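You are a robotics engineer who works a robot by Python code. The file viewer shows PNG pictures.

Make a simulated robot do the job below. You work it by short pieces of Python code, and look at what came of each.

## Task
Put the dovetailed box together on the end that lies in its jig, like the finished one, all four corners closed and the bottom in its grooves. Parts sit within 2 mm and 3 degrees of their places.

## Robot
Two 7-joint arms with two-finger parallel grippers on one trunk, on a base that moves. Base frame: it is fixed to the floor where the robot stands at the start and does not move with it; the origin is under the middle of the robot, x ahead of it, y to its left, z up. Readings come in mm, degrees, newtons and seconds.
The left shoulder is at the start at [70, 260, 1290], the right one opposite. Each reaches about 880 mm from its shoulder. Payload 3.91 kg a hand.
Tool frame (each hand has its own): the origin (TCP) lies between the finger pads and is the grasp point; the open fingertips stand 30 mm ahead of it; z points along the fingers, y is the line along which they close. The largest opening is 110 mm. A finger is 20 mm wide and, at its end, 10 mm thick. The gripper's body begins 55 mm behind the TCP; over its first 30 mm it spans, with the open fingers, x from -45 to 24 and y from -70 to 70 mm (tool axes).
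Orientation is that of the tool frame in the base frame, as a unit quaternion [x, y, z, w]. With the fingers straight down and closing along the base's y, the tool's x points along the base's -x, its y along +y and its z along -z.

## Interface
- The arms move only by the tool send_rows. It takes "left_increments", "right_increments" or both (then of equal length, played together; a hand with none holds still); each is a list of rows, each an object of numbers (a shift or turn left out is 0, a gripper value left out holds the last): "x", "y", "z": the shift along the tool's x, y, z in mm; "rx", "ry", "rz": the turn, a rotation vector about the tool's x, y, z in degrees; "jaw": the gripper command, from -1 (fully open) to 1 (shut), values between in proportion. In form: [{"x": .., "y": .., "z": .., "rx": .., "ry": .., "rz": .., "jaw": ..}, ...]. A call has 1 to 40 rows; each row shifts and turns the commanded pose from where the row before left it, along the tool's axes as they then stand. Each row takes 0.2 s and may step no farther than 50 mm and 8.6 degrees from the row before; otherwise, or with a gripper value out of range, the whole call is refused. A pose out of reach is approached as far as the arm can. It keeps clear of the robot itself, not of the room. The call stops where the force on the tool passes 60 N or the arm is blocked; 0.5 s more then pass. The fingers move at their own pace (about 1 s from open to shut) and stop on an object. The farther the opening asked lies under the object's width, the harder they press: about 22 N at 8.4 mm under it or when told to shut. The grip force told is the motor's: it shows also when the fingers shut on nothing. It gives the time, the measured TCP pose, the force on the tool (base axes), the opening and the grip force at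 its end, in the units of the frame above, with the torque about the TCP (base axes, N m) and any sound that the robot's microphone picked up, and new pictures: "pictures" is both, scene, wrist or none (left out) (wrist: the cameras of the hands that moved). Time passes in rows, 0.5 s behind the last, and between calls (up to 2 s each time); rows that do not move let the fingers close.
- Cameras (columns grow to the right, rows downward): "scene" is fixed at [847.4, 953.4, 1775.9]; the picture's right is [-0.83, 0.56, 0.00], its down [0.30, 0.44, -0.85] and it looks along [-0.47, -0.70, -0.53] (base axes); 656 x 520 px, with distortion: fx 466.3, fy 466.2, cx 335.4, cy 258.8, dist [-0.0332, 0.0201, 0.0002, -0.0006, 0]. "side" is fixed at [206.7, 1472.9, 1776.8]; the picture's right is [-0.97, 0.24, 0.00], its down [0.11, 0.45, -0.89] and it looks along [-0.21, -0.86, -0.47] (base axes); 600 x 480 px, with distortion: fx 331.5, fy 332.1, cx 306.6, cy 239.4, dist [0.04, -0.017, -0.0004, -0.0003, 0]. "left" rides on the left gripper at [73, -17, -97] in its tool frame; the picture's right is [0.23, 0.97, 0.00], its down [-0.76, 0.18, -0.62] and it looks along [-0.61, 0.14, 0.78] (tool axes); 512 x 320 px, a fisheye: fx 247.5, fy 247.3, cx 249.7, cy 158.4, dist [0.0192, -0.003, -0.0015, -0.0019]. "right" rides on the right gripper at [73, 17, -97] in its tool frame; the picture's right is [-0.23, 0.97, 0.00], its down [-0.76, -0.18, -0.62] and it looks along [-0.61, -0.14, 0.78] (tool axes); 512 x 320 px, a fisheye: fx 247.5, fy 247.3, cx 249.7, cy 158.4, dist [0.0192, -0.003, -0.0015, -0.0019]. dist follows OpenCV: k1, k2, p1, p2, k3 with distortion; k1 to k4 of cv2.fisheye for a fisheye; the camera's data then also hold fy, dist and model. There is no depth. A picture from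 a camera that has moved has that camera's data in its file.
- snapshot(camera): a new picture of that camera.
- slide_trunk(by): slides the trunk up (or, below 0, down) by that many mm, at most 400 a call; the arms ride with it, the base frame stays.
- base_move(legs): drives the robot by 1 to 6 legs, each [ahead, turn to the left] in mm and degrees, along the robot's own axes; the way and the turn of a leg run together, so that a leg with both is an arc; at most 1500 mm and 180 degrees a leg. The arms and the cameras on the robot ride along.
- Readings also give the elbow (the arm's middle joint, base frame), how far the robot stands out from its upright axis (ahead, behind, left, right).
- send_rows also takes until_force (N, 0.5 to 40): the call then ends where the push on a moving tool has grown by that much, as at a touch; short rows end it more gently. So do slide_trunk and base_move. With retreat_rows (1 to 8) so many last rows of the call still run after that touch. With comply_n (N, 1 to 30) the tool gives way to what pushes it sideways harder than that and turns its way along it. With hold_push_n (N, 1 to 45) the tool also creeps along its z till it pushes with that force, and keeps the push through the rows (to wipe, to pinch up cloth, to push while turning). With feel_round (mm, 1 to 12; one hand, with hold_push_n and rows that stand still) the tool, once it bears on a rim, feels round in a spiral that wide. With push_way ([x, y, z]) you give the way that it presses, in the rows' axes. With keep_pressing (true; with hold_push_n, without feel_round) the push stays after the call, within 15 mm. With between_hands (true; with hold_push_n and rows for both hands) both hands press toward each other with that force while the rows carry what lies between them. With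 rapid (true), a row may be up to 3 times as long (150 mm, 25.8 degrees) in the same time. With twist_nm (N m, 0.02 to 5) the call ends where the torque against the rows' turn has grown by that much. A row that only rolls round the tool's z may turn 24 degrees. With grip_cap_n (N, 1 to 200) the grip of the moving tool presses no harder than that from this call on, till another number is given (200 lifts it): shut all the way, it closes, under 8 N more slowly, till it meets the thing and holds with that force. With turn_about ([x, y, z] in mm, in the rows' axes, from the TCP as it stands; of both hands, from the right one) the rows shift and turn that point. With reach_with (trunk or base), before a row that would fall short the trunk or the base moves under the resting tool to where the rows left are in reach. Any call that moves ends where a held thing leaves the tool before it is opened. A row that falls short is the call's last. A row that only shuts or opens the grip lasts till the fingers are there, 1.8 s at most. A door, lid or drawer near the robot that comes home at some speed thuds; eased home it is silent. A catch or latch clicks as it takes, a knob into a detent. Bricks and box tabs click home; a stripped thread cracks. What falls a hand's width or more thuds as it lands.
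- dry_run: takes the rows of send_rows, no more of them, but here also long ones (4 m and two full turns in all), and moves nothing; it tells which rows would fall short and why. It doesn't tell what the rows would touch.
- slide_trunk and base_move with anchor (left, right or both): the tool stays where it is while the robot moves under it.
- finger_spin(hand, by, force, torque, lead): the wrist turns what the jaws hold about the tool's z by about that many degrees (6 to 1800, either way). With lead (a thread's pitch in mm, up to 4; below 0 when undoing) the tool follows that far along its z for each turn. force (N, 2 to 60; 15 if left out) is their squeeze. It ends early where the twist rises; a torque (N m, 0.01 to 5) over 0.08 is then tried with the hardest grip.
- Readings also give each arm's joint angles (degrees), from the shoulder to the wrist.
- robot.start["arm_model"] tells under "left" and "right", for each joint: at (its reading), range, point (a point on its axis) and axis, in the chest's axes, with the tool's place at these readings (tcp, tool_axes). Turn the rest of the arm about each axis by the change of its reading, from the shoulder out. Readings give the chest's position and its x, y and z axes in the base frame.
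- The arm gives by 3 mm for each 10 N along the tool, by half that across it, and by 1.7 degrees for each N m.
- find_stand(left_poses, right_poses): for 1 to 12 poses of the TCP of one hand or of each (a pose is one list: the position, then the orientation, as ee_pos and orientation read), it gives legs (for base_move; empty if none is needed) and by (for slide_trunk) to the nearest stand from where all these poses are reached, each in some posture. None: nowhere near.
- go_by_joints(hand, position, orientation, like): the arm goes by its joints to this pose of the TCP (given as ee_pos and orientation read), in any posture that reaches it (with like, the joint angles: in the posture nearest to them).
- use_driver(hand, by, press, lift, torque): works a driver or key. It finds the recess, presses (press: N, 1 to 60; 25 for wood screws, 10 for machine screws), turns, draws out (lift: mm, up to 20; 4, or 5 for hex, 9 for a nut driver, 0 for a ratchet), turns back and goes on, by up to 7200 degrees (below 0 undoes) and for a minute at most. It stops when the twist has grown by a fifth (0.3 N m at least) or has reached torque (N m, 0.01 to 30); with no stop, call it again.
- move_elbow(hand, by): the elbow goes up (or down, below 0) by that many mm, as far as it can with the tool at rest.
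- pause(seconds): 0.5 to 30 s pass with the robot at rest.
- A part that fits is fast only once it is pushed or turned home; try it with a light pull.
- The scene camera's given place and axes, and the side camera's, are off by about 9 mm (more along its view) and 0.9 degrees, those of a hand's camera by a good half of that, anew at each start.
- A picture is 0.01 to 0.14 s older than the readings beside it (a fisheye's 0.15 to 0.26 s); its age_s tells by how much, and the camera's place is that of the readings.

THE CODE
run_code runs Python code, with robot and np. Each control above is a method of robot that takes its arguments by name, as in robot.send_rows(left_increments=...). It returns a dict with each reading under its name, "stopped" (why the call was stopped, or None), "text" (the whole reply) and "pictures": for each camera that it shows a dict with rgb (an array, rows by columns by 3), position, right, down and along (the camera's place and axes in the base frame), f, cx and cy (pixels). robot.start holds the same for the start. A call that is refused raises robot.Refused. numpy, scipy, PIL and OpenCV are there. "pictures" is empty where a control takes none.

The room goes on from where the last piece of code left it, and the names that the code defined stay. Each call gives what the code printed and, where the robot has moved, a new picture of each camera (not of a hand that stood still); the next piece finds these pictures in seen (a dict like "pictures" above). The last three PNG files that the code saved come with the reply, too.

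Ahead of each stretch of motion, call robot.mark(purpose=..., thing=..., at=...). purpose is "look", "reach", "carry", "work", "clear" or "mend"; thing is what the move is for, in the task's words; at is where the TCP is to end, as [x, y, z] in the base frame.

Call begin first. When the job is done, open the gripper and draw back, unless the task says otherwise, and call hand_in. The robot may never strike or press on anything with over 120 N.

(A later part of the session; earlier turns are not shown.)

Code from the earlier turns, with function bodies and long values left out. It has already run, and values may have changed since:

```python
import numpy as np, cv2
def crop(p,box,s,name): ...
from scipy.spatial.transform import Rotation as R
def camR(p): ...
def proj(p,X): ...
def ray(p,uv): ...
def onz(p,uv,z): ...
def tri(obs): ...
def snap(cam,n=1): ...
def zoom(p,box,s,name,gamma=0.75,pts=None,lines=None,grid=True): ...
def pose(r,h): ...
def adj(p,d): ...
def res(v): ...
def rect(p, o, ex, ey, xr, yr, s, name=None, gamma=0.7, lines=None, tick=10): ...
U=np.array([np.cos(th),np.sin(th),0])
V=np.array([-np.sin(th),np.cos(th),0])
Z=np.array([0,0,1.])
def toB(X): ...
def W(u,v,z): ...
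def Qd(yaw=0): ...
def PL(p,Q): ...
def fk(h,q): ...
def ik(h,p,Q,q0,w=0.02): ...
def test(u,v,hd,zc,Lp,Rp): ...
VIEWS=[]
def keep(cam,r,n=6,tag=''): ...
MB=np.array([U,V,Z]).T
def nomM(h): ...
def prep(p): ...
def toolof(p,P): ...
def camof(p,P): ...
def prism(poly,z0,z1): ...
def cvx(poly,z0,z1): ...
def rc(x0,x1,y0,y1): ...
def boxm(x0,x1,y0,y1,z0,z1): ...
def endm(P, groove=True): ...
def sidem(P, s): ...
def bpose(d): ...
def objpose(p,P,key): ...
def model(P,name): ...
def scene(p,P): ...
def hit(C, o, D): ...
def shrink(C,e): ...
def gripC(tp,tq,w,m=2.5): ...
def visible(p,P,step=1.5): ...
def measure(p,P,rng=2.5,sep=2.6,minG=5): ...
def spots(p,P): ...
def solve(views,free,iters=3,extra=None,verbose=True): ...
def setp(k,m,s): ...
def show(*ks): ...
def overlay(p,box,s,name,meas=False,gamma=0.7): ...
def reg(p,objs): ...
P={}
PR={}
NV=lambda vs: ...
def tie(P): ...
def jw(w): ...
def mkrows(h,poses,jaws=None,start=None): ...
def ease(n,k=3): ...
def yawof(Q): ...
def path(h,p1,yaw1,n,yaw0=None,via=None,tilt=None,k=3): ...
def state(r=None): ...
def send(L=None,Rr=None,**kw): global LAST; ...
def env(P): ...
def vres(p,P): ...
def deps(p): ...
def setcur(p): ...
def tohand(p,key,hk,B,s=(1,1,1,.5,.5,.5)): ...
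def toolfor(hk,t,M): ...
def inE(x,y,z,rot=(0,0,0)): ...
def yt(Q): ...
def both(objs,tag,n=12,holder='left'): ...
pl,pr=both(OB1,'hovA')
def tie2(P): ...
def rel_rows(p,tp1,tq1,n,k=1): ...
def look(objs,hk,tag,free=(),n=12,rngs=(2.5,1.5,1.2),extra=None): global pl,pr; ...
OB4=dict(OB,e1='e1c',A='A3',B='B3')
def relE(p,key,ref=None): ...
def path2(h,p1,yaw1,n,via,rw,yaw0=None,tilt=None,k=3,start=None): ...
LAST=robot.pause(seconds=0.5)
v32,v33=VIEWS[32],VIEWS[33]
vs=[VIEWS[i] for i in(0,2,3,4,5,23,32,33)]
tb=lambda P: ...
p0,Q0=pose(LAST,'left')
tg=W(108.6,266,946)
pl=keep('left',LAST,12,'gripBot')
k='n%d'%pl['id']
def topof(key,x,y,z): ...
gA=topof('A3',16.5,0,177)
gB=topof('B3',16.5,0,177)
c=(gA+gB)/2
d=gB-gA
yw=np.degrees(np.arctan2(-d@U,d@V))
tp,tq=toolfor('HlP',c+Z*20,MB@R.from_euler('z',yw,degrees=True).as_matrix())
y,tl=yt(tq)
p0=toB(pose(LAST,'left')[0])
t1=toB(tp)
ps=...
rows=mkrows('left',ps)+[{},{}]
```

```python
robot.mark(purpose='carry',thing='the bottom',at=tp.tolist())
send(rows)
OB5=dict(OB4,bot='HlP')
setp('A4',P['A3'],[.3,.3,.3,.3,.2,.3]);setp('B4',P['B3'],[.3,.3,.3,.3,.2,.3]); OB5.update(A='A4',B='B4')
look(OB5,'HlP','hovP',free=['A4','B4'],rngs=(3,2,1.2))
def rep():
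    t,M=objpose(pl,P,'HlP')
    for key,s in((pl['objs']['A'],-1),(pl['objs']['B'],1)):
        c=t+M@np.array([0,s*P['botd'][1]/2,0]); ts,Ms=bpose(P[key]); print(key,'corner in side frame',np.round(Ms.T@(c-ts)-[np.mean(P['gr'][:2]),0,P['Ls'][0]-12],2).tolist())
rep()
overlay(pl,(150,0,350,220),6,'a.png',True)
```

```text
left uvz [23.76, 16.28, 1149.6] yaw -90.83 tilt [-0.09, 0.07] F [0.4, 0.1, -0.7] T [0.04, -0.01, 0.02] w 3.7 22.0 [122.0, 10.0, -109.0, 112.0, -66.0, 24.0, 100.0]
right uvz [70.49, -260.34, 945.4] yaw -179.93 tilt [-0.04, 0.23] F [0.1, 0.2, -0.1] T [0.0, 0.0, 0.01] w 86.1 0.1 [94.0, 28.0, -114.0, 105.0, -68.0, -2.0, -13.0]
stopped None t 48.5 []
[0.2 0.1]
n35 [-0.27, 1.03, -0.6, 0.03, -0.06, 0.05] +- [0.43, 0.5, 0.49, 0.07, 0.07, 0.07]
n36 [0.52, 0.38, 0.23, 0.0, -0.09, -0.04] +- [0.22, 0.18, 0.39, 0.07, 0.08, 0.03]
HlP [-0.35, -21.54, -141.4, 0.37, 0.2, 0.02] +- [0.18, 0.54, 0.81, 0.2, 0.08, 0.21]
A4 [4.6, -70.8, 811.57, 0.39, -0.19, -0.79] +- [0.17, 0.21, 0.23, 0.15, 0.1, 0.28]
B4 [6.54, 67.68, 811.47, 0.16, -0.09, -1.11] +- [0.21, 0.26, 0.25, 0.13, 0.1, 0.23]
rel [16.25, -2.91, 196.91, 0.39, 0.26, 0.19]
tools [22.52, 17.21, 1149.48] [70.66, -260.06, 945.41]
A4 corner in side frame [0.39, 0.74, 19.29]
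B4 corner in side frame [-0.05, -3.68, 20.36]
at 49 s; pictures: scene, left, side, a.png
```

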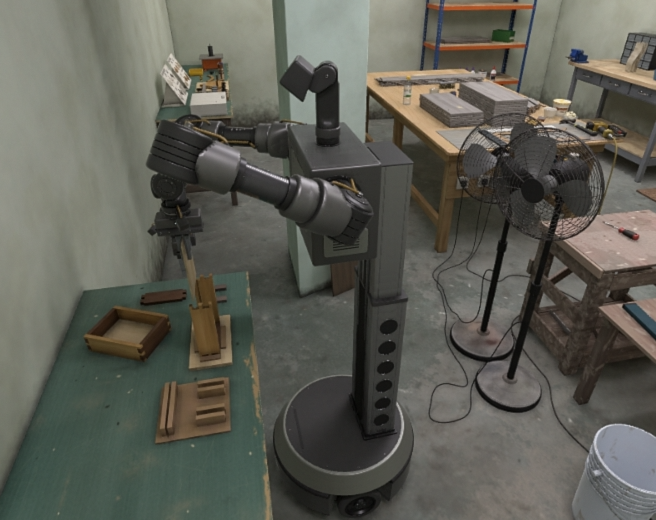

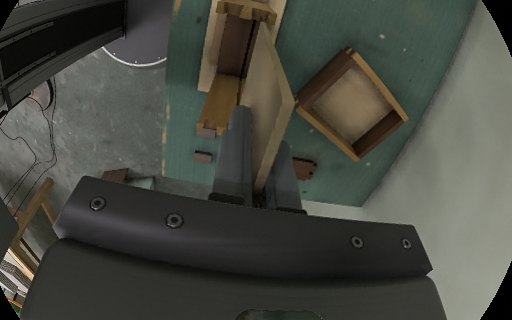

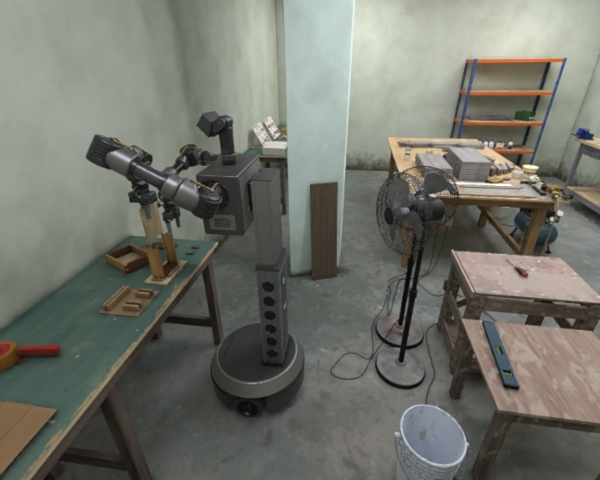

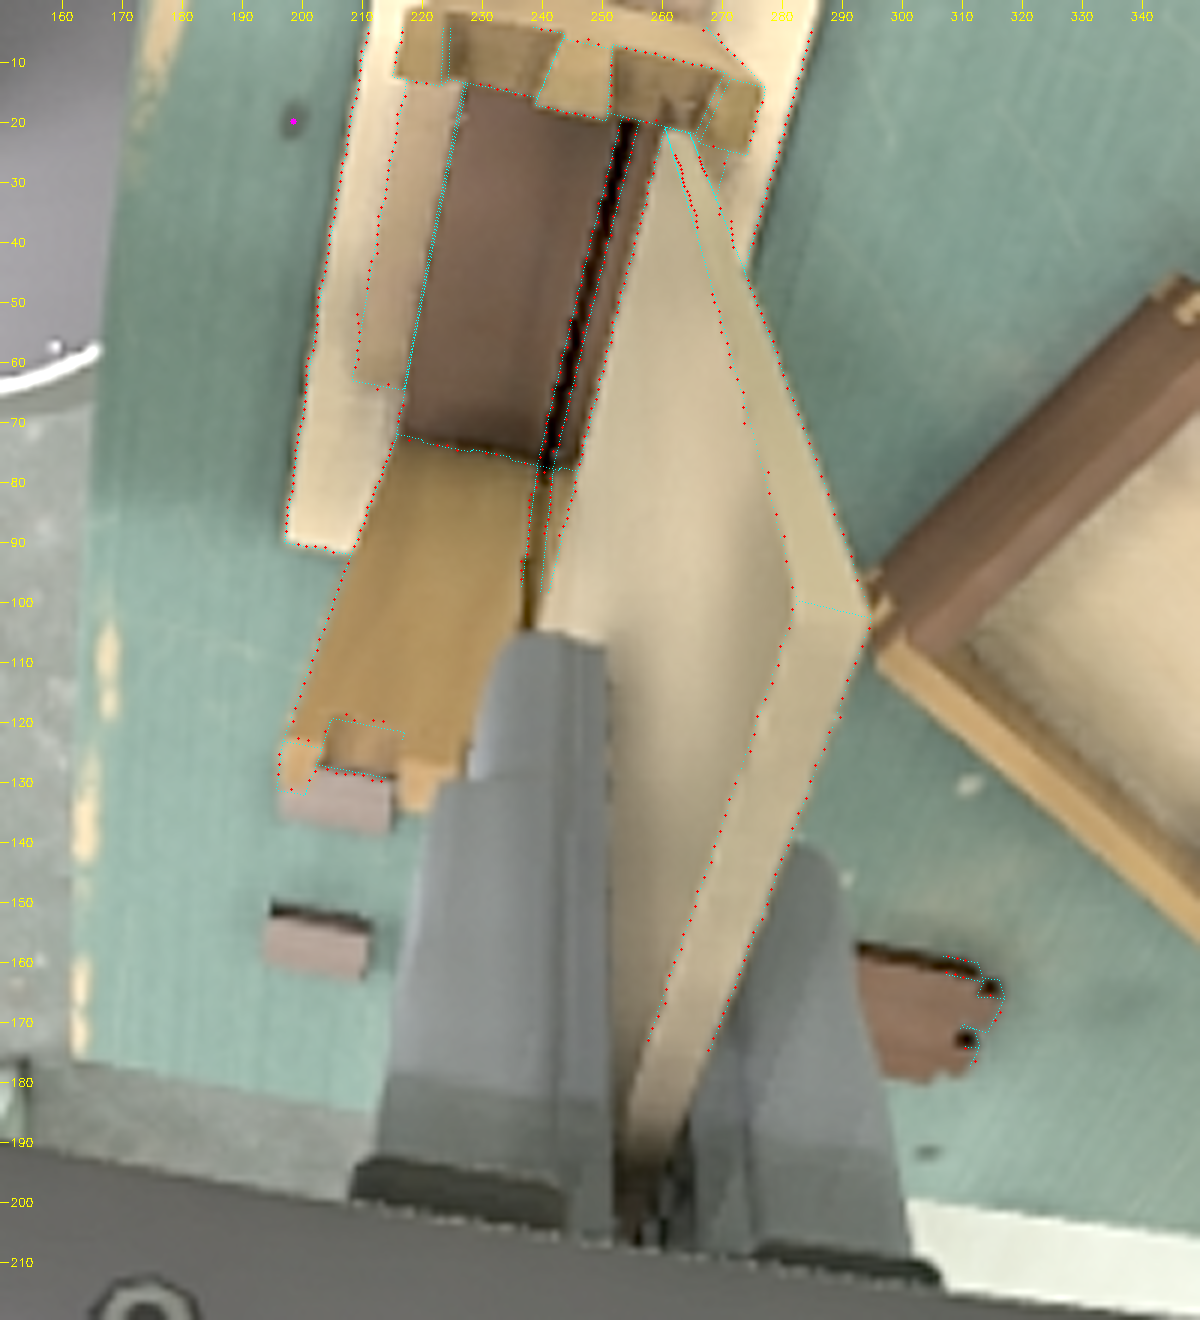

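```python
overlay(pl,(235,0,290,45),20,'a.png',False); zoom(pl,(235,0,290,45),20,'b.png')
```

```text
at 49 s; pictures: a.png, b.png
```

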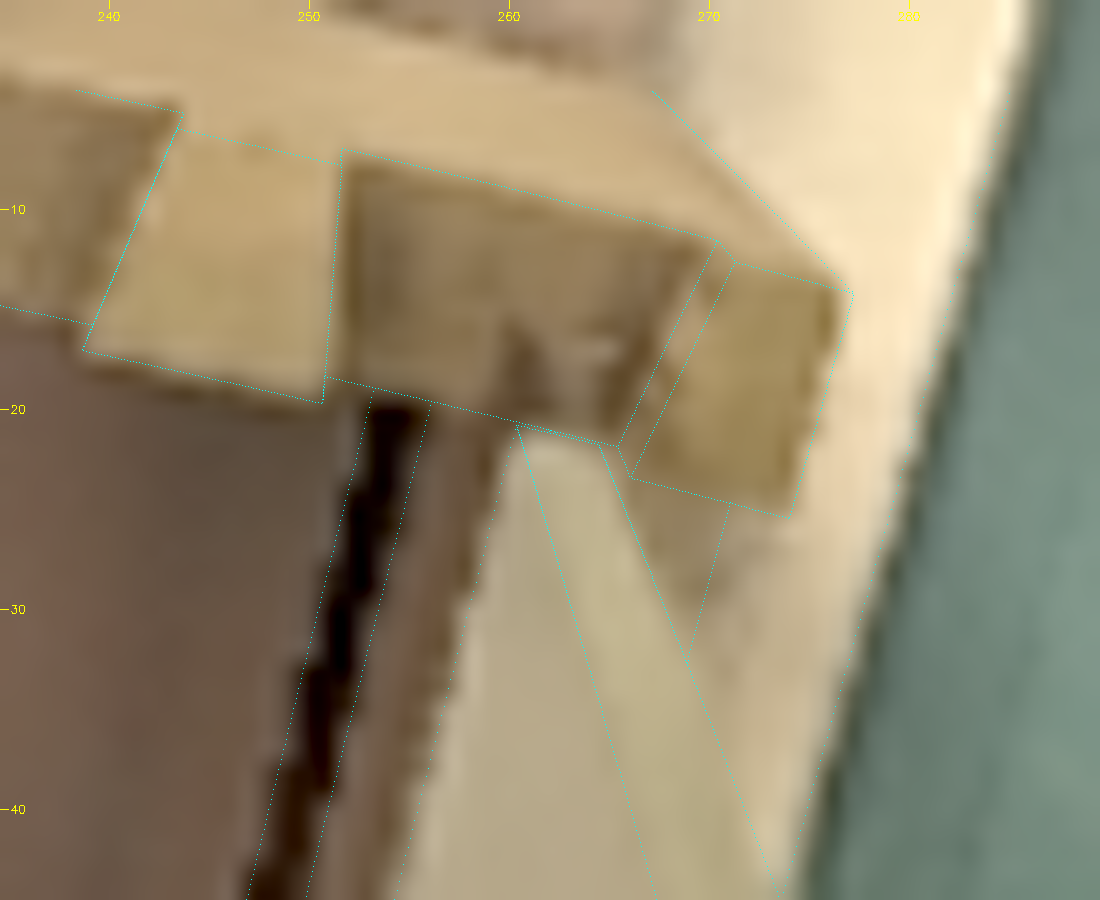

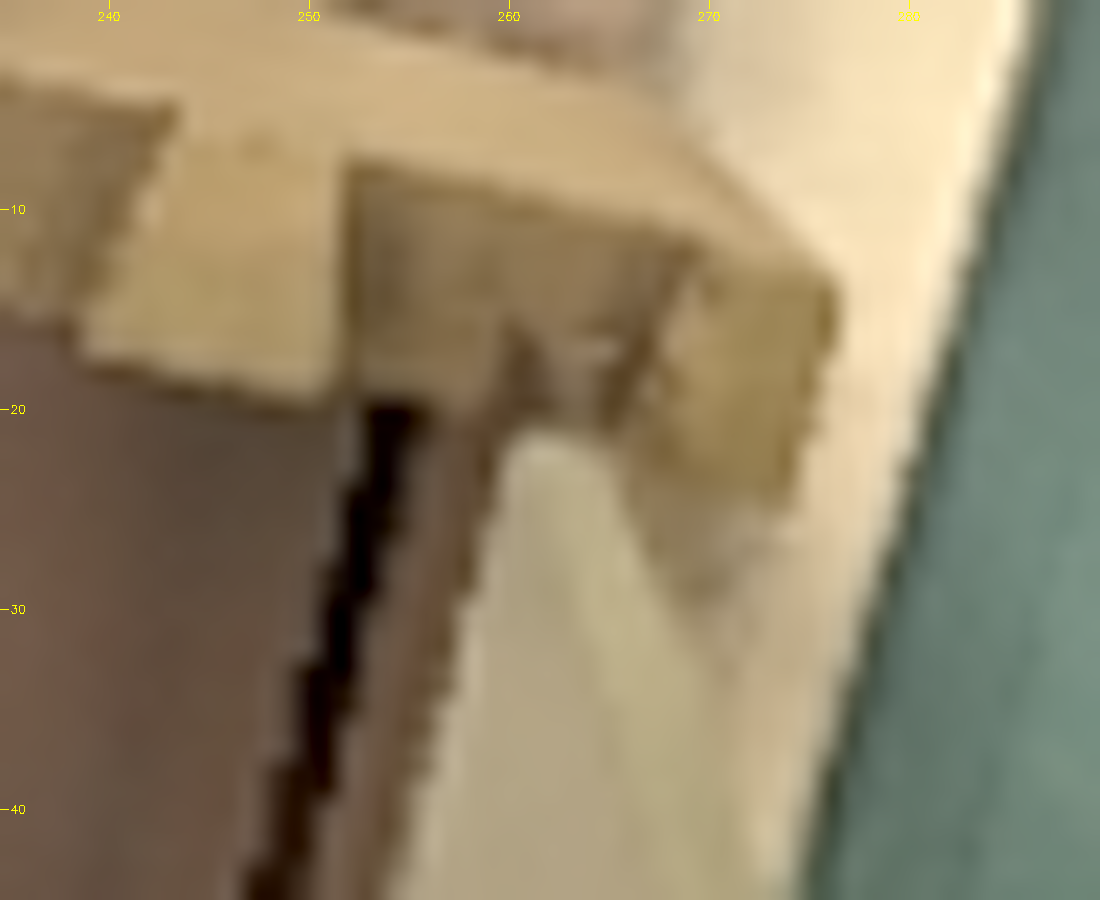

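```python
def ptarget(dz,depth=None):
    A_,B_=pl['objs']['A'],pl['objs']['B']; g=np.mean(P['gr'][:2]); zs=P['Ls'][0]-12
    gA=topof(A_,g,0,zs); gB=topof(B_,g,0,zs); c=(gA+gB)/2; d=gB-gA
    lo=(topof(A_,g,0,7)+topof(B_,g,0,7))/2; ez=(c-lo)/np.linalg.norm(c-lo); ey=d-ez*(d@ez); ey/=np.linalg.norm(ey)
    return c+ez*dz,np.array([np.cross(ey,ez),ey,ez]).T
PR['HlP']=(P['HlP'].copy(),np.array([.2,.4,.6,.15,.08,.15]))
tp,tq=toolfor('HlP',*ptarget(3.0))
robot.mark(purpose='carry',thing='the bottom',at=tp.tolist())
rows=rel_rows(pl,tp,tq,4)+[{},{}]; print(rows)
send(rows,until_force=3)
look(OB5,'HlP','nearP',free=['A4','B4'],rngs=(2,1.2)); rep()
overlay(pl,(205,0,295,140),9,'a.png',False)
```

```text
[{'x': 0.3054252682528908, 'y': -0.16677545981957145, 'z': 2.811453954071965, 'rx': -0.0650885863119955, 'ry': -0.01941215498703058, 'rz': 0.02985558561419688}, {'x': 0.6125799585123356, 'y': -0.3402570173684857, 'z': 5.62231792893017, 'rx': -0.13017717262399098, 'ry': -0.03882430997406115, 'rz': 0.05971117122841556}, {'x': 0.6160277124142213, 'y': -0.35366987753906964, 'z': 5.621113360595543, 'rx': -0.13017717262399098, 'ry': -0.038824309974061104, 'rz': 0.05971117122840283}, {'x': 0.30973033011996187, 'y': -0.18354177451126213, 'z': 2.8099379929039916, 'rx': -0.06508858631199546, 'ry': -0.01941215498703065, 'rz': 0.029855585614215967}, {}, {}]
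left uvz [22.0, 20.2, 1132.6] yaw -90.83 tilt [0.0, 0.0] F [0.2, 0.7, -0.7] T [0.01, -0.04, -0.01] w 3.7 21.8 [120.0, 10.0, -110.0, 113.0, -65.0, 22.0, 101.0]
right uvz [70.44, -260.47, 945.4] yaw -179.93 tilt [-0.04, 0.23] F [0.8, -0.7, 0.5] T [0.01, 0.0, 0.0] w 86.1 0.0 [94.0, 28.0, -114.0, 105.0, -68.0, -2.0, -13.0]
stopped None t 49.9 []
[0.2 0.1]
n37 [-0.93, 0.72, -0.1, 0.03, -0.02, 0.06] +- [0.41, 0.46, 0.44, 0.07, 0.07, 0.06]
n38 [0.83, 0.57, 0.17, 0.01, -0.04, -0.05] +- [0.22, 0.18, 0.39, 0.07, 0.08, 0.03]
HlP [-0.38, -21.48, -141.45, 0.39, 0.21, 0.0] +- [0.13, 0.28, 0.48, 0.1, 0.05, 0.12]
A4 [4.55, -70.76, 811.47, 0.14, -0.17, -0.84] +- [0.17, 0.21, 0.23, 0.14, 0.1, 0.28]
B4 [6.6, 67.67, 811.51, 0.16, -0.13, -0.99] +- [0.21, 0.26, 0.25, 0.12, 0.1, 0.21]
rel [14.76, 0.8, 180.76, 0.43, 0.23, 0.19]
tools [21.05, 20.87, 1133.38] [70.79, -259.91, 945.32]
A4 corner in side frame [-1.16, 3.53, 3.2]
B4 corner in side frame [-1.47, -0.03, 4.18]
at 50 s; pictures: scene, left, side, a.png
```

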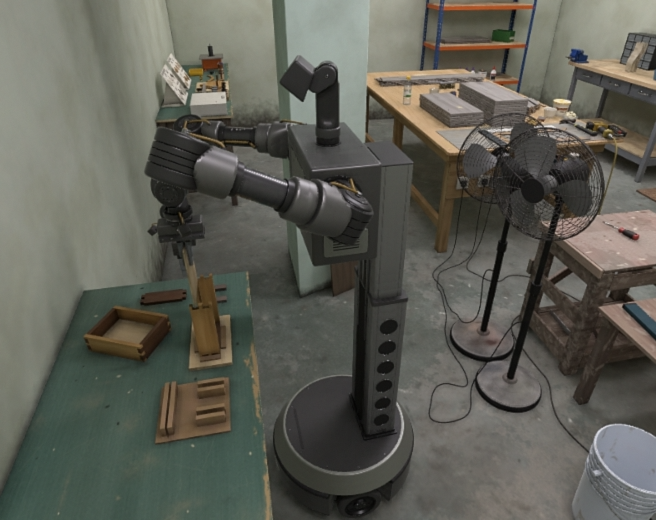

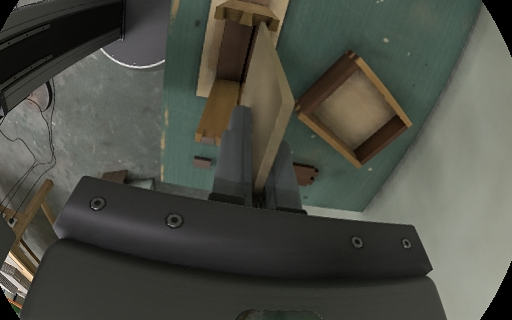

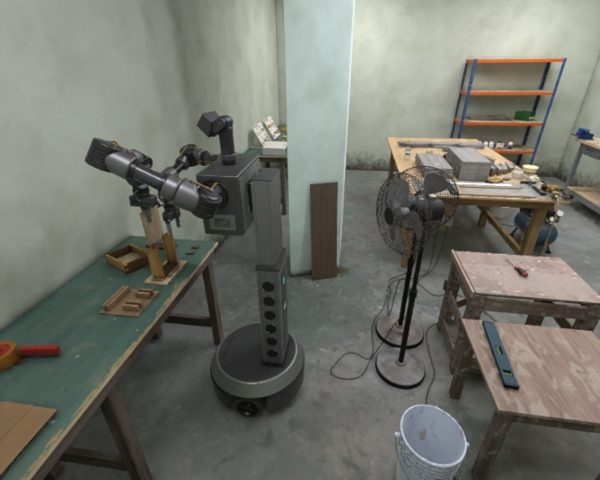

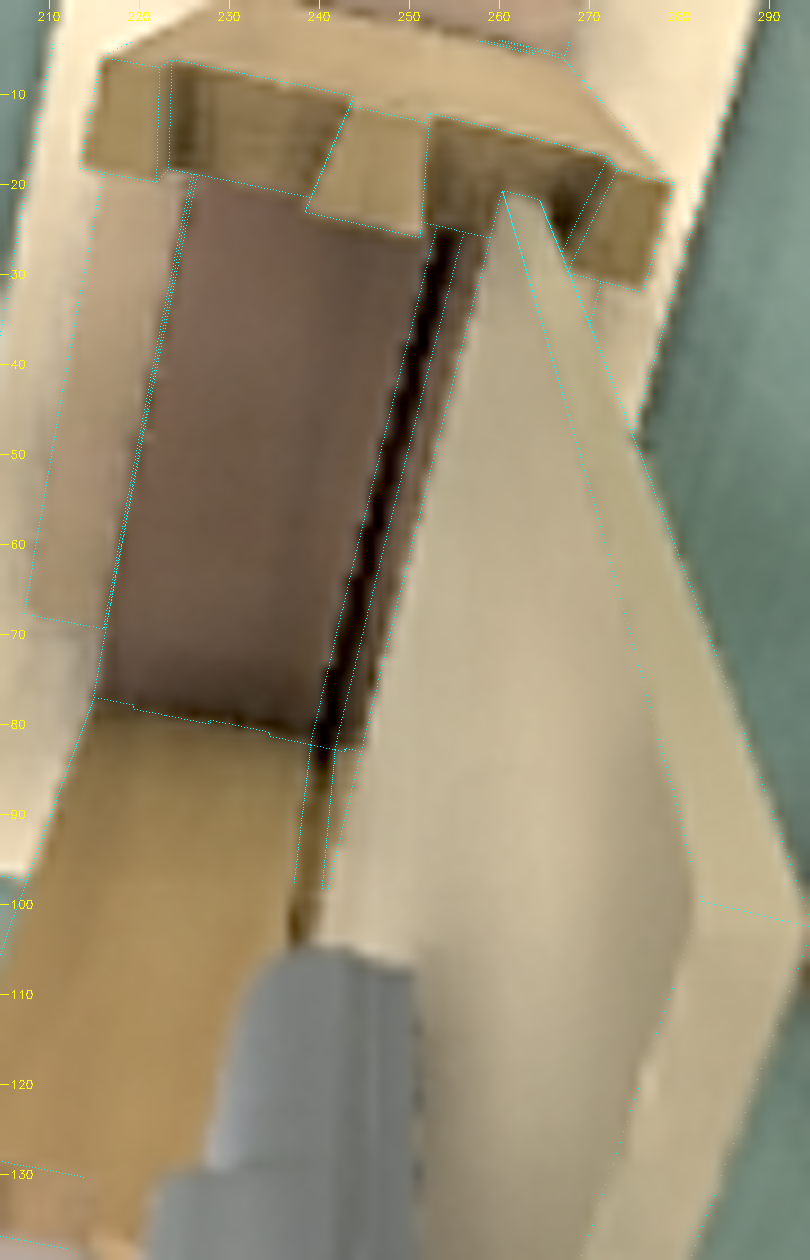

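```python
send([dict(x=-0.85,y=0.6,z=0.7)]*2+[{},{}],until_force=3)
look(OB5,'HlP','nearP2',free=['A4','B4'],rngs=(2,1.2)); rep()
overlay(pl,(190,0,295,150),8,'a.png',True)
```

```text
left uvz [23.0, 17.38, 1130.9] yaw -90.83 tilt [0.0, 0.0] F [-0.8, -0.4, -1.2] T [0.03, -0.02, -0.02] w 3.7 21.9 [120.0, 10.0, -110.0, 112.0, -65.0, 22.0, 100.0]
right uvz [70.44, -260.47, 945.3] yaw -179.93 tilt [-0.04, 0.23] F [0.0, -0.1, 0.4] T [-0.0, 0.01, -0.01] w 86.1 0.0 [94.0, 28.0, -114.0, 105.0, -68.0, -2.0, -13.0]
stopped None t 50.9 []
[0.2 0.1]
n39 [-0.53, 1.1, 0.54, 0.04, -0.08, 0.07] +- [0.41, 0.45, 0.43, 0.07, 0.07, 0.06]
n40 [0.82, 0.52, 0.2, 0.01, -0.04, -0.05] +- [0.22, 0.18, 0.4, 0.07, 0.08, 0.03]
HlP [-0.39, -21.51, -141.45, 0.38, 0.22, 0.01] +- [0.13, 0.29, 0.48, 0.1, 0.05, 0.12]
A4 [4.44, -70.75, 811.46, 0.17, -0.09, -0.78] +- [0.16, 0.21, 0.23, 0.14, 0.1, 0.27]
B4 [6.59, 67.69, 811.47, 0.16, -0.11, -0.93] +- [0.21, 0.26, 0.25, 0.13, 0.1, 0.22]
rel [16.26, -1.5, 179.01, 0.42, 0.21, 0.23]
tools [22.42, 18.55, 1131.64] [70.83, -259.94, 945.29]
A4 corner in side frame [0.25, 1.28, 1.49]
B4 corner in side frame [-0.09, -2.39, 2.49]
at 51 s; pictures: scene, side, a.png
```

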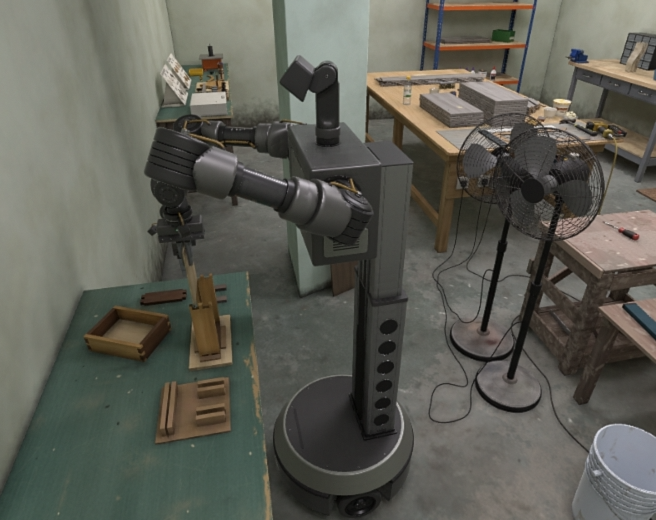

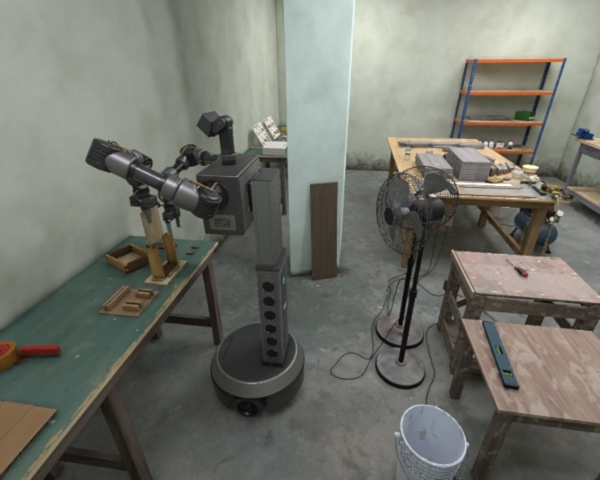

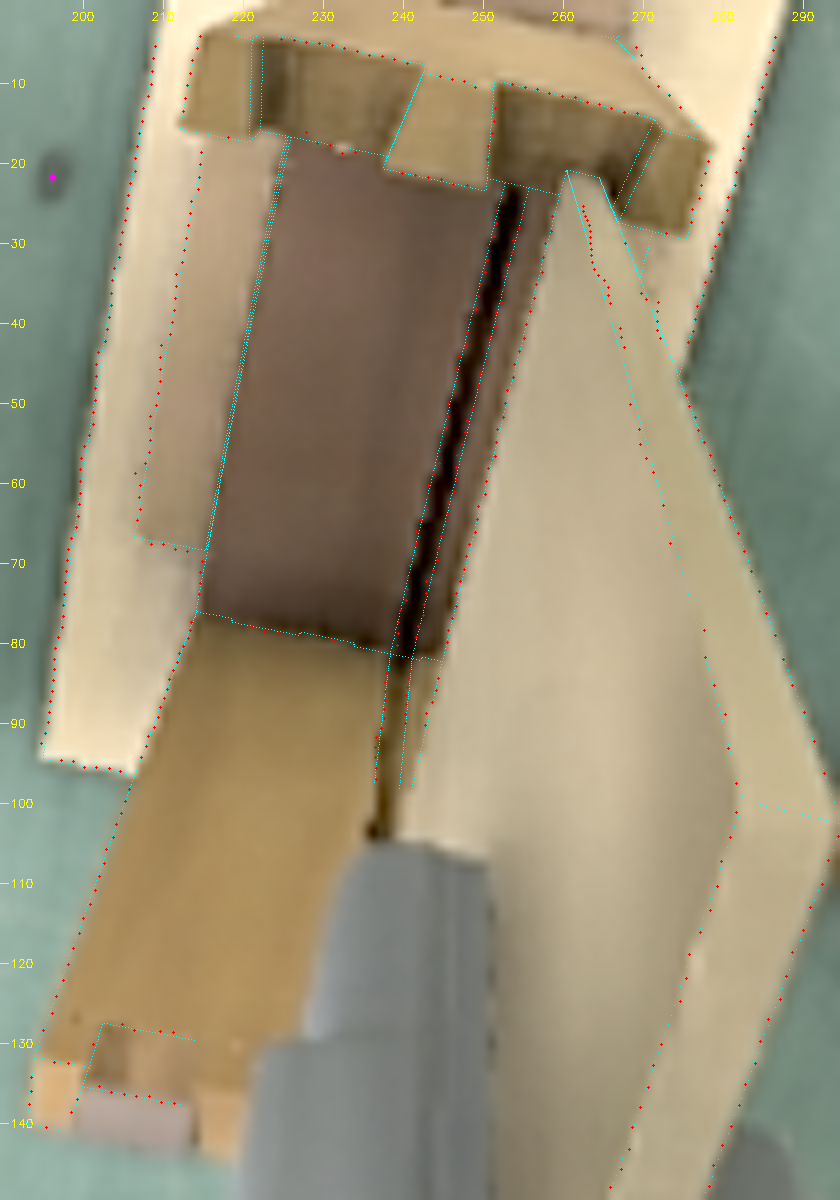

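```python
robot.mark(purpose='work',thing='the bottom',at=(toolof(pl,P)[0]-Z*173).tolist())
send([dict(x=0.3,z=0.8),dict(z=1.0),dict(z=1.2),dict(z=2),dict(z=3),dict(z=3),dict(z=3),{}],until_force=3.5)
look(OB5,'HlP','inP',free=['A4','B4'],rngs=(2,1.2)); rep()
overlay(pl,(190,0,295,160),7,'a.png',False)
```

```text
left uvz [23.34, 17.08, 1130.2] yaw -90.83 tilt [-0.28, 0.2] F [-0.6, 1.2, -0.6] T [-0.02, -0.01, -0.05] w 3.7 21.9 [120.0, 10.0, -110.0, 112.0, -65.0, 22.0, 100.0]
right uvz [70.49, -260.34, 945.2] yaw -179.93 tilt [-0.04, 0.23] F [-0.1, -0.7, 0.3] T [-0.04, -0.01, 0.01] w 86.1 0.1 [94.0, 28.0, -114.0, 105.0, -68.0, -2.0, -13.0]
stopped stopped in row 5 (left hand): the force on the tool changed by as much as was asked; the commanded pose now lies on the row's line, as far along as the tool got t 52.4 []
[0.2 0.1]
n41 [-0.53, 1.32, 0.04, 0.02, -0.2, 0.07] +- [0.41, 0.46, 0.43, 0.07, 0.07, 0.06]
n42 [0.66, 0.49, 0.19, 0.02, -0.01, -0.06] +- [0.22, 0.18, 0.39, 0.07, 0.08, 0.03]
HlP [-0.39, -21.51, -141.45, 0.38, 0.22, 0.02] +- [0.13, 0.28, 0.48, 0.1, 0.05, 0.12]
A4 [4.47, -70.81, 811.5, 0.22, -0.03, -0.76] +- [0.17, 0.21, 0.22, 0.14, 0.1, 0.27]
B4 [6.56, 67.7, 811.49, 0.09, -0.03, -0.98] +- [0.21, 0.25, 0.24, 0.12, 0.1, 0.21]
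rel [16.13, -1.99, 177.97, 0.24, 0.24, 0.17]
tools [22.41, 18.52, 1130.53] [70.7, -259.92, 945.18]
A4 corner in side frame [-0.18, 0.99, 0.65]
B4 corner in side frame [-0.38, -3.09, 1.23]
at 52 s; pictures: scene, side, a.png
```

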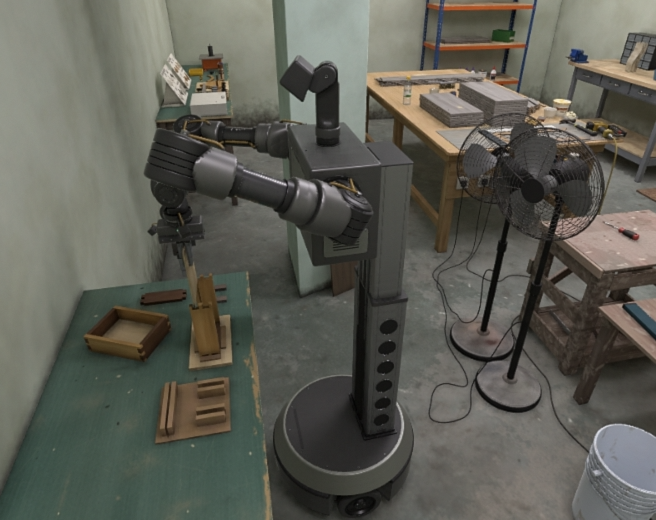

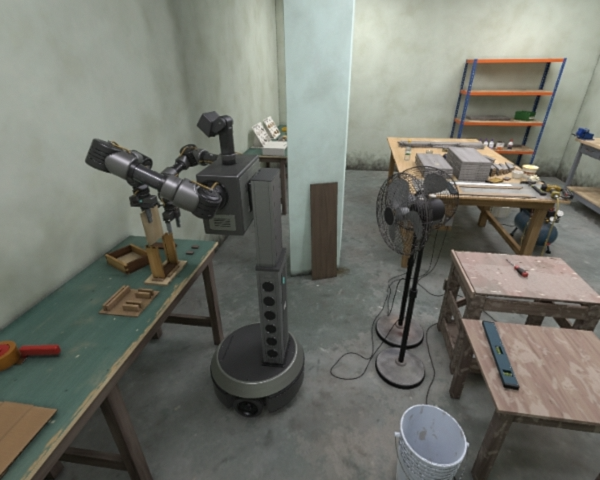

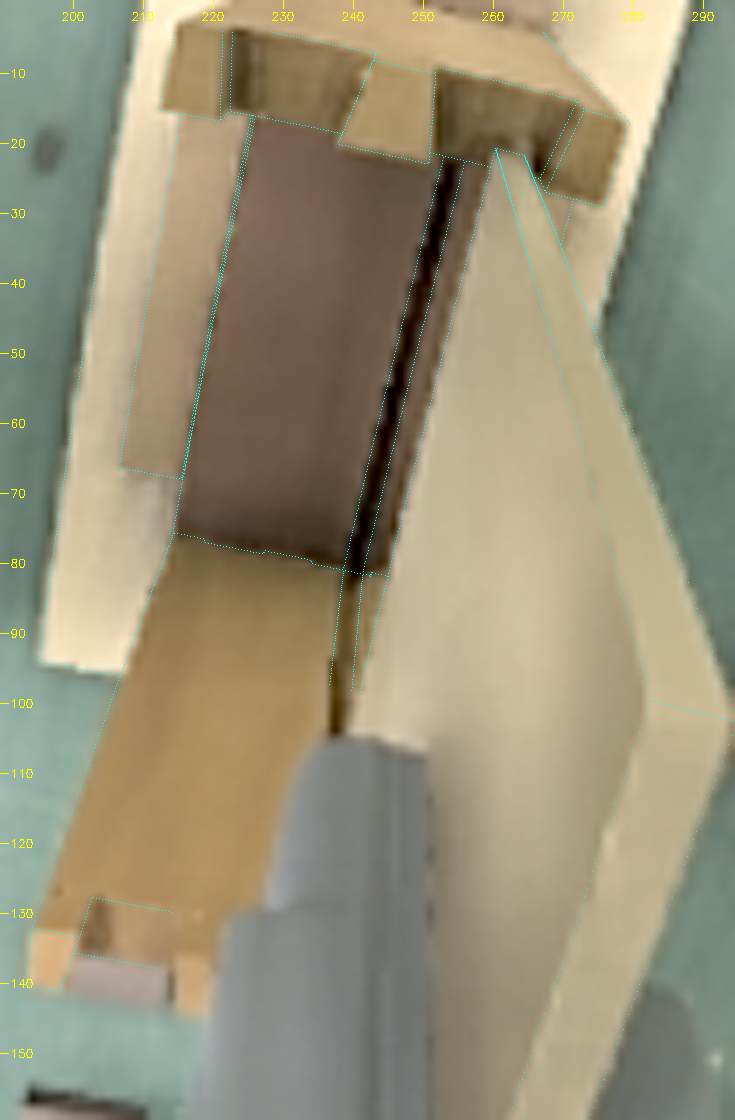

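```python
send([dict(x=0.6,y=0.15,z=-0.3),dict(x=0.5,y=0.1),{},{}])
look(OB5,'HlP','inP2',free=['A4','B4'],rngs=(2,1.2)); rep()
overlay(pl,(235,0,290,45),16,'a.png',False); zoom(pl,(235,0,290,45),16,'b.png')
```

```text
left uvz [24.4, 17.39, 1130.7] yaw -90.77 tilt [-0.03, 0.16] F [0.6, -0.5, -0.9] T [0.03, 0.01, 0.01] w 3.7 22.2 [120.0, 10.0, -110.0, 112.0, -66.0, 22.0, 100.0]
right uvz [70.47, -260.57, 945.4] yaw -179.93 tilt [-0.04, 0.23] F [-0.4, 0.0, 0.2] T [0.0, 0.0, 0.05] w 86.1 0.0 [94.0, 28.0, -114.0, 105.0, -68.0, -2.0, -13.0]
stopped None t 53.2 []
[0.2 0.1]
n43 [-0.83, 2.14, -0.08, 0.05, -0.18, 0.05] +- [0.41, 0.46, 0.43, 0.07, 0.07, 0.06]
n44 [0.87, 0.74, 0.2, 0.02, -0.0, -0.05] +- [0.22, 0.18, 0.39, 0.07, 0.08, 0.03]
HlP [-0.39, -21.51, -141.45, 0.38, 0.22, 0.01] +- [0.12, 0.28, 0.48, 0.1, 0.05, 0.12]
A4 [4.52, -70.84, 811.48, 0.16, -0.08, -0.81] +- [0.17, 0.21, 0.23, 0.14, 0.1, 0.27]
B4 [6.61, 67.66, 811.54, 0.16, -0.09, -0.98] +- [0.21, 0.25, 0.25, 0.12, 0.1, 0.21]
rel [16.33, -0.7, 178.62, 0.45, 0.27, 0.25]
tools [22.65, 19.28, 1131.26] [70.8, -259.83, 945.38]
A4 corner in side frame [0.2, 2.15, 1.05]
B4 corner in side frame [-0.12, -1.54, 2.06]
at 53 s; pictures: scene, side, a.png, b.png
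```

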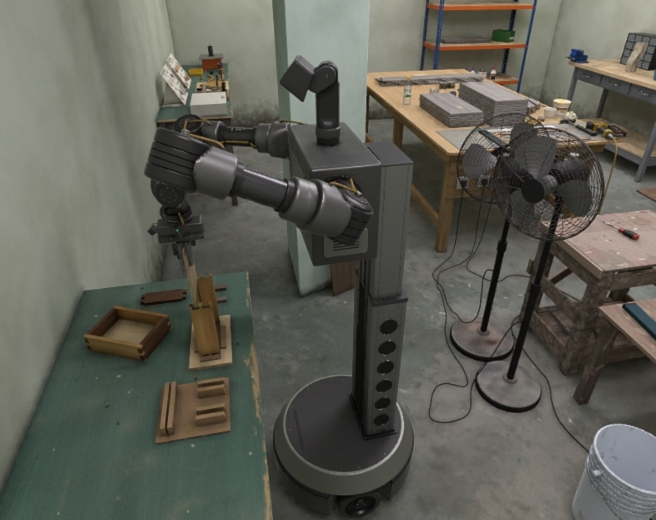

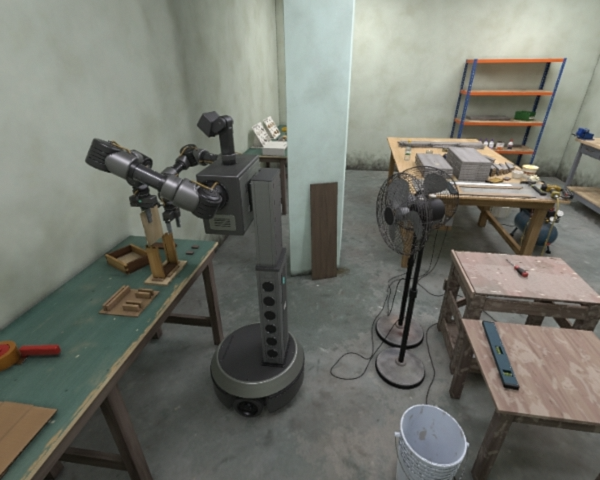

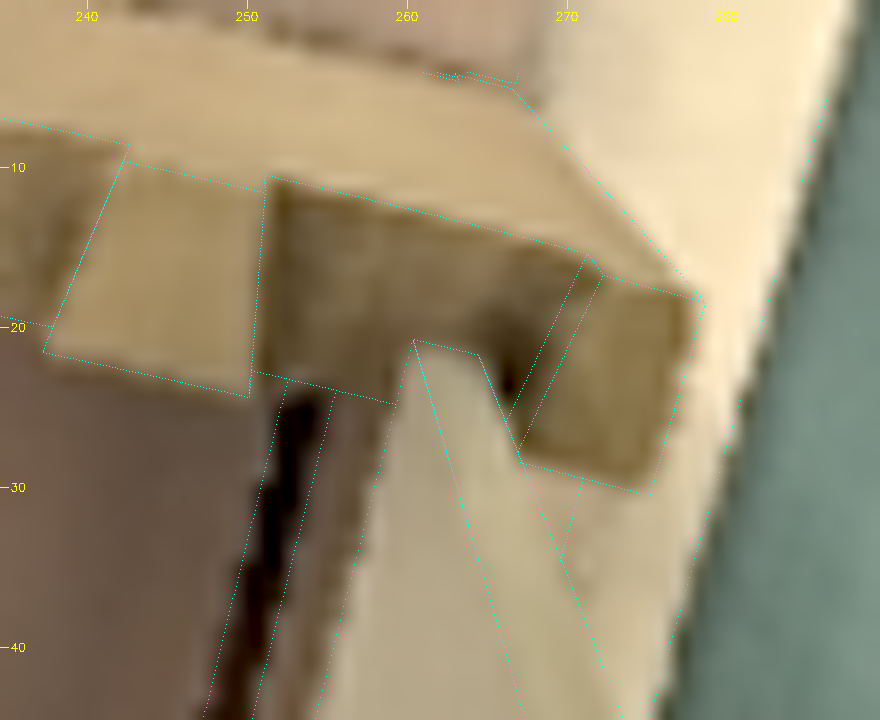

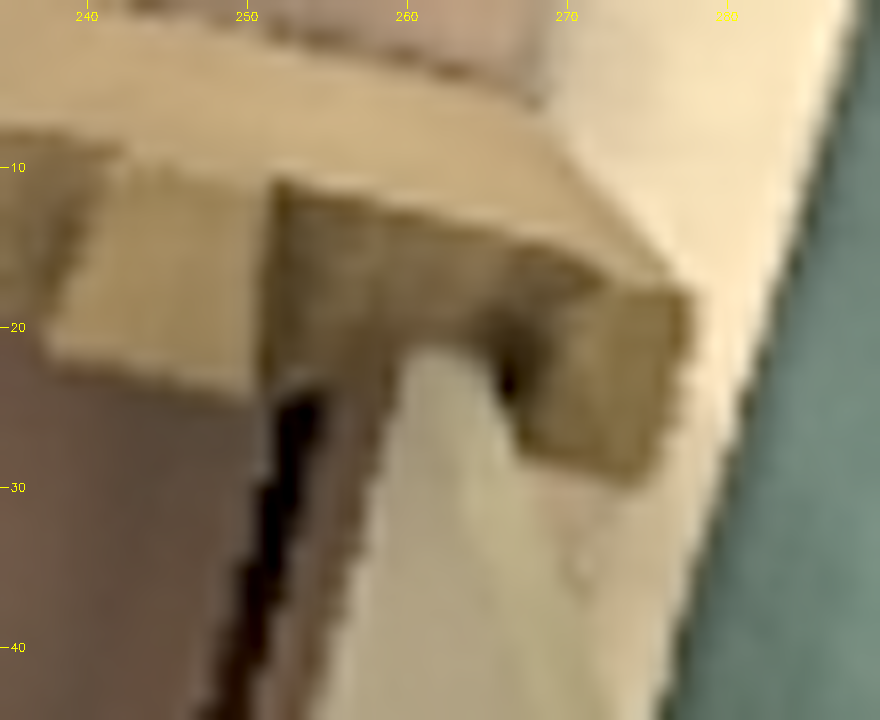

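```python
send([dict(z=0.8),dict(z=1.0),dict(z=1.2),dict(z=2),dict(z=3),dict(z=4),dict(z=4),{}],until_force=3.5)
look(OB5,'HlP','inP3',free=['A4','B4'],rngs=(2,1.2)); rep()
overlay(pl,(190,0,295,160),7,'a.png',False)
```

```text
left uvz [24.41, 19.54, 1115.4] yaw -90.77 tilt [-0.03, 0.16] F [-0.5, -0.2, -0.3] T [-0.0, 0.01, -0.02] w 3.7 21.9 [118.0, 10.0, -111.0, 112.0, -65.0, 20.0, 100.0]
right uvz [70.53, -260.44, 945.3] yaw -179.93 tilt [-0.04, 0.23] F [0.7, 0.8, -0.2] T [0.01, -0.02, 0.02] w 86.1 0.0 [94.0, 28.0, -114.0, 105.0, -68.0, -2.0, -13.0]
stopped None t 55.0 []
[0.2 0.1]
n45 [-1.33, 0.69, 1.58, -0.01, -0.15, 0.03] +- [0.4, 0.45, 0.43, 0.07, 0.07, 0.07]
n46 [0.79, 0.48, 0.18, 0.03, 0.01, -0.05] +- [0.22, 0.18, 0.39, 0.07, 0.08, 0.03]
HlP [-0.39, -21.52, -141.45, 0.38, 0.22, 0.01] +- [0.12, 0.28, 0.48, 0.1, 0.05, 0.12]
A4 [4.53, -70.75, 811.41, 0.07, -0.11, -0.85] +- [0.16, 0.21, 0.23, 0.14, 0.09, 0.27]
B4 [6.6, 67.65, 811.49, 0.12, -0.05, -1.02] +- [0.21, 0.25, 0.25, 0.12, 0.1, 0.19]
rel [16.35, -0.57, 164.99, 0.4, 0.26, 0.18]
tools [22.69, 19.55, 1117.61] [70.87, -259.97, 945.27]
A4 corner in side frame [0.22, 1.91, -12.45]
B4 corner in side frame [-0.15, -1.54, -11.58]
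at 55 s; pictures: scene, left, side, a.png
```

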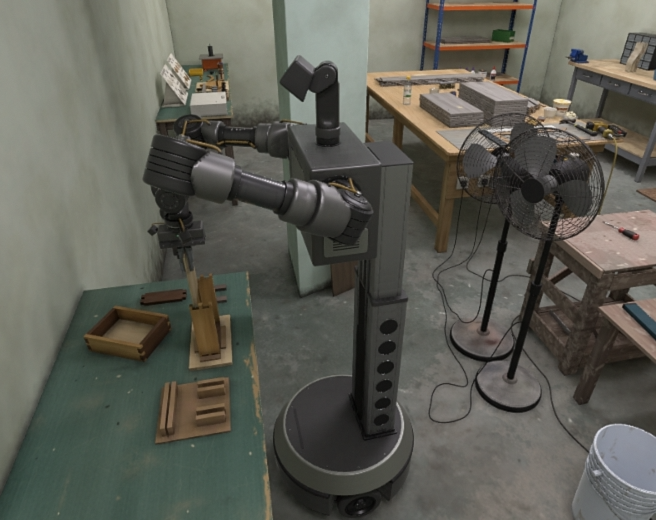

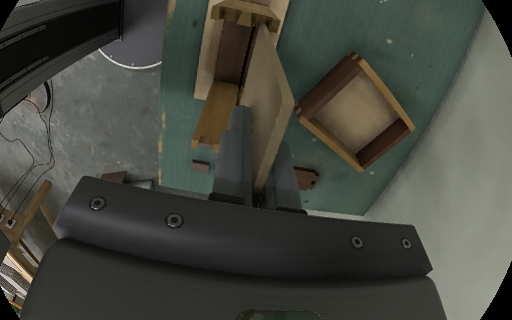

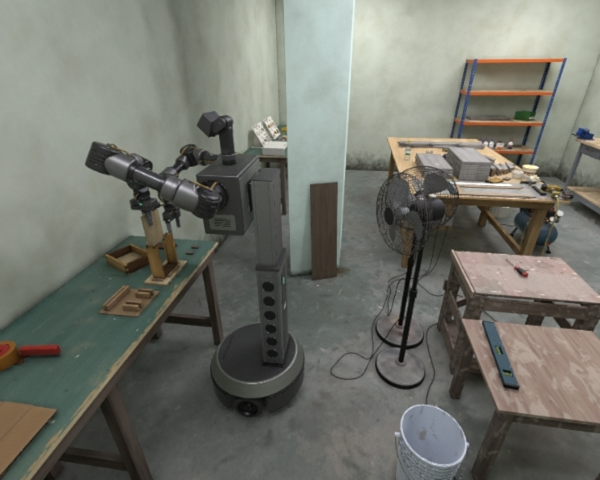

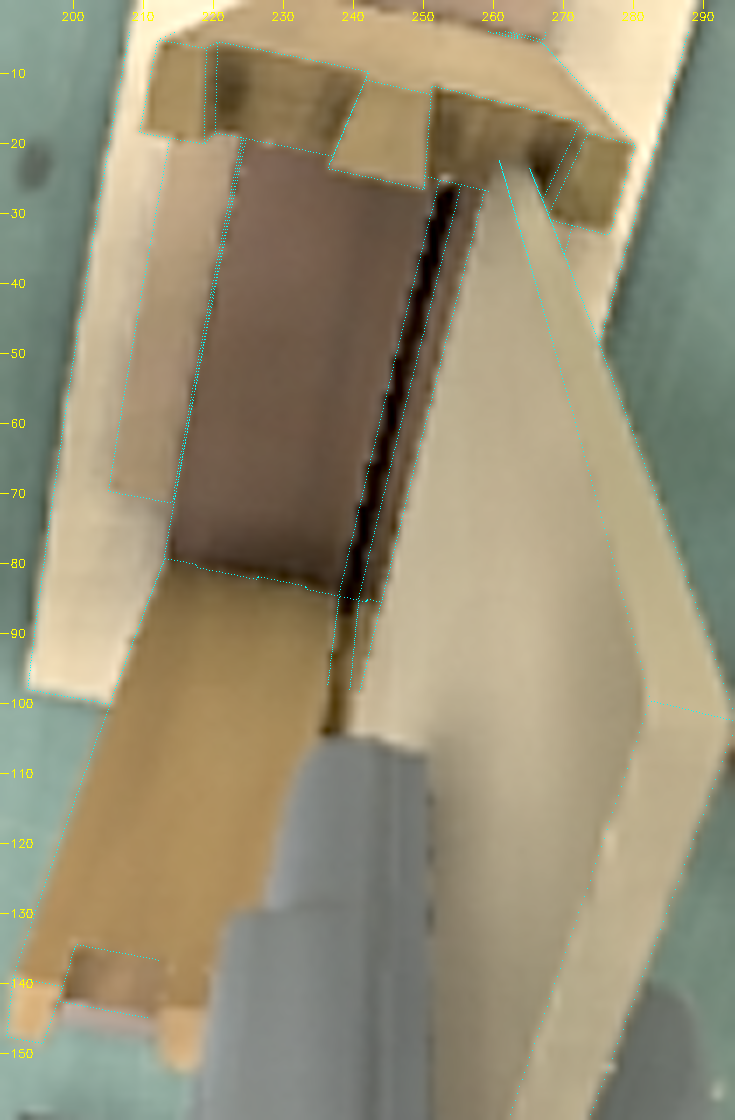

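```python
P['n%d'%pl['id']][2]=0.3
tp,tq=toolfor('HlP',*ptarget(-161.0)); print(toB(tp),yt(tq))
rows=rel_rows(pl,tp,tq,16,2)+[{},{}]
send(rows,until_force=6)
look(OB5,'HlP','lowP',free=['A4','B4'],rngs=(2.5,1.2)); rep()
overlay(pl,(130,0,340,220),5,'a.png',False);overlay(pr,(10,110,130,230),8,'c.png')
```

```text
[ 22.1  20.4 968.5] (np.float64(-90.93651621801742), array([-0.3, -0.3,  0. ]))
left uvz [24.45, 19.45, 966.5] yaw -91.09 tilt [-0.42, -0.41] F [0.3, -0.6, -0.5] T [0.05, -0.01, 0.02] w 3.7 21.9 [101.0, 6.0, -120.0, 108.0, -60.0, 2.0, 98.0]
right uvz [70.42, -260.16, 945.5] yaw -179.93 tilt [-0.04, 0.23] F [-0.2, 0.0, -0.3] T [0.01, -0.03, 0.02] w 86.1 0.0 [94.0, 28.0, -114.0, 105.0, -68.0, -2.0, -13.0]
stopped None t 62.0 []
[0.2 0.1]
n47 [-1.2, 1.11, 0.46, 0.01, -0.02, -0.05] +- [0.27, 0.37, 0.26, 0.09, 0.08, 0.07]
n48 [0.58, 0.14, 0.1, 0.02, -0.07, -0.01] +- [0.24, 0.19, 0.41, 0.07, 0.09, 0.04]
HlP [-0.31, -21.59, -141.36, 0.39, 0.22, 0.02] +- [0.17, 0.32, 0.49, 0.1, 0.06, 0.13]
A4 [4.77, -70.87, 811.59, 0.45, -0.09, -0.81] +- [0.18, 0.2, 0.22, 0.25, 0.15, 0.28]
B4 [7.13, 67.59, 811.4, 0.09, -0.36, -0.69] +- [0.21, 0.24, 0.25, 0.12, 0.11, 0.11]
rel [17.5, -1.08, 15.53, -0.01, -0.2, -0.16]
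tools [22.76, 20.14, 967.9] [70.69, -260.09, 945.39]
A4 corner in side frame [0.45, 1.41, -161.61]
B4 corner in side frame [0.81, -2.43, -161.52]
at 62 s; pictures: scene, left, side, a.png, c.png
```

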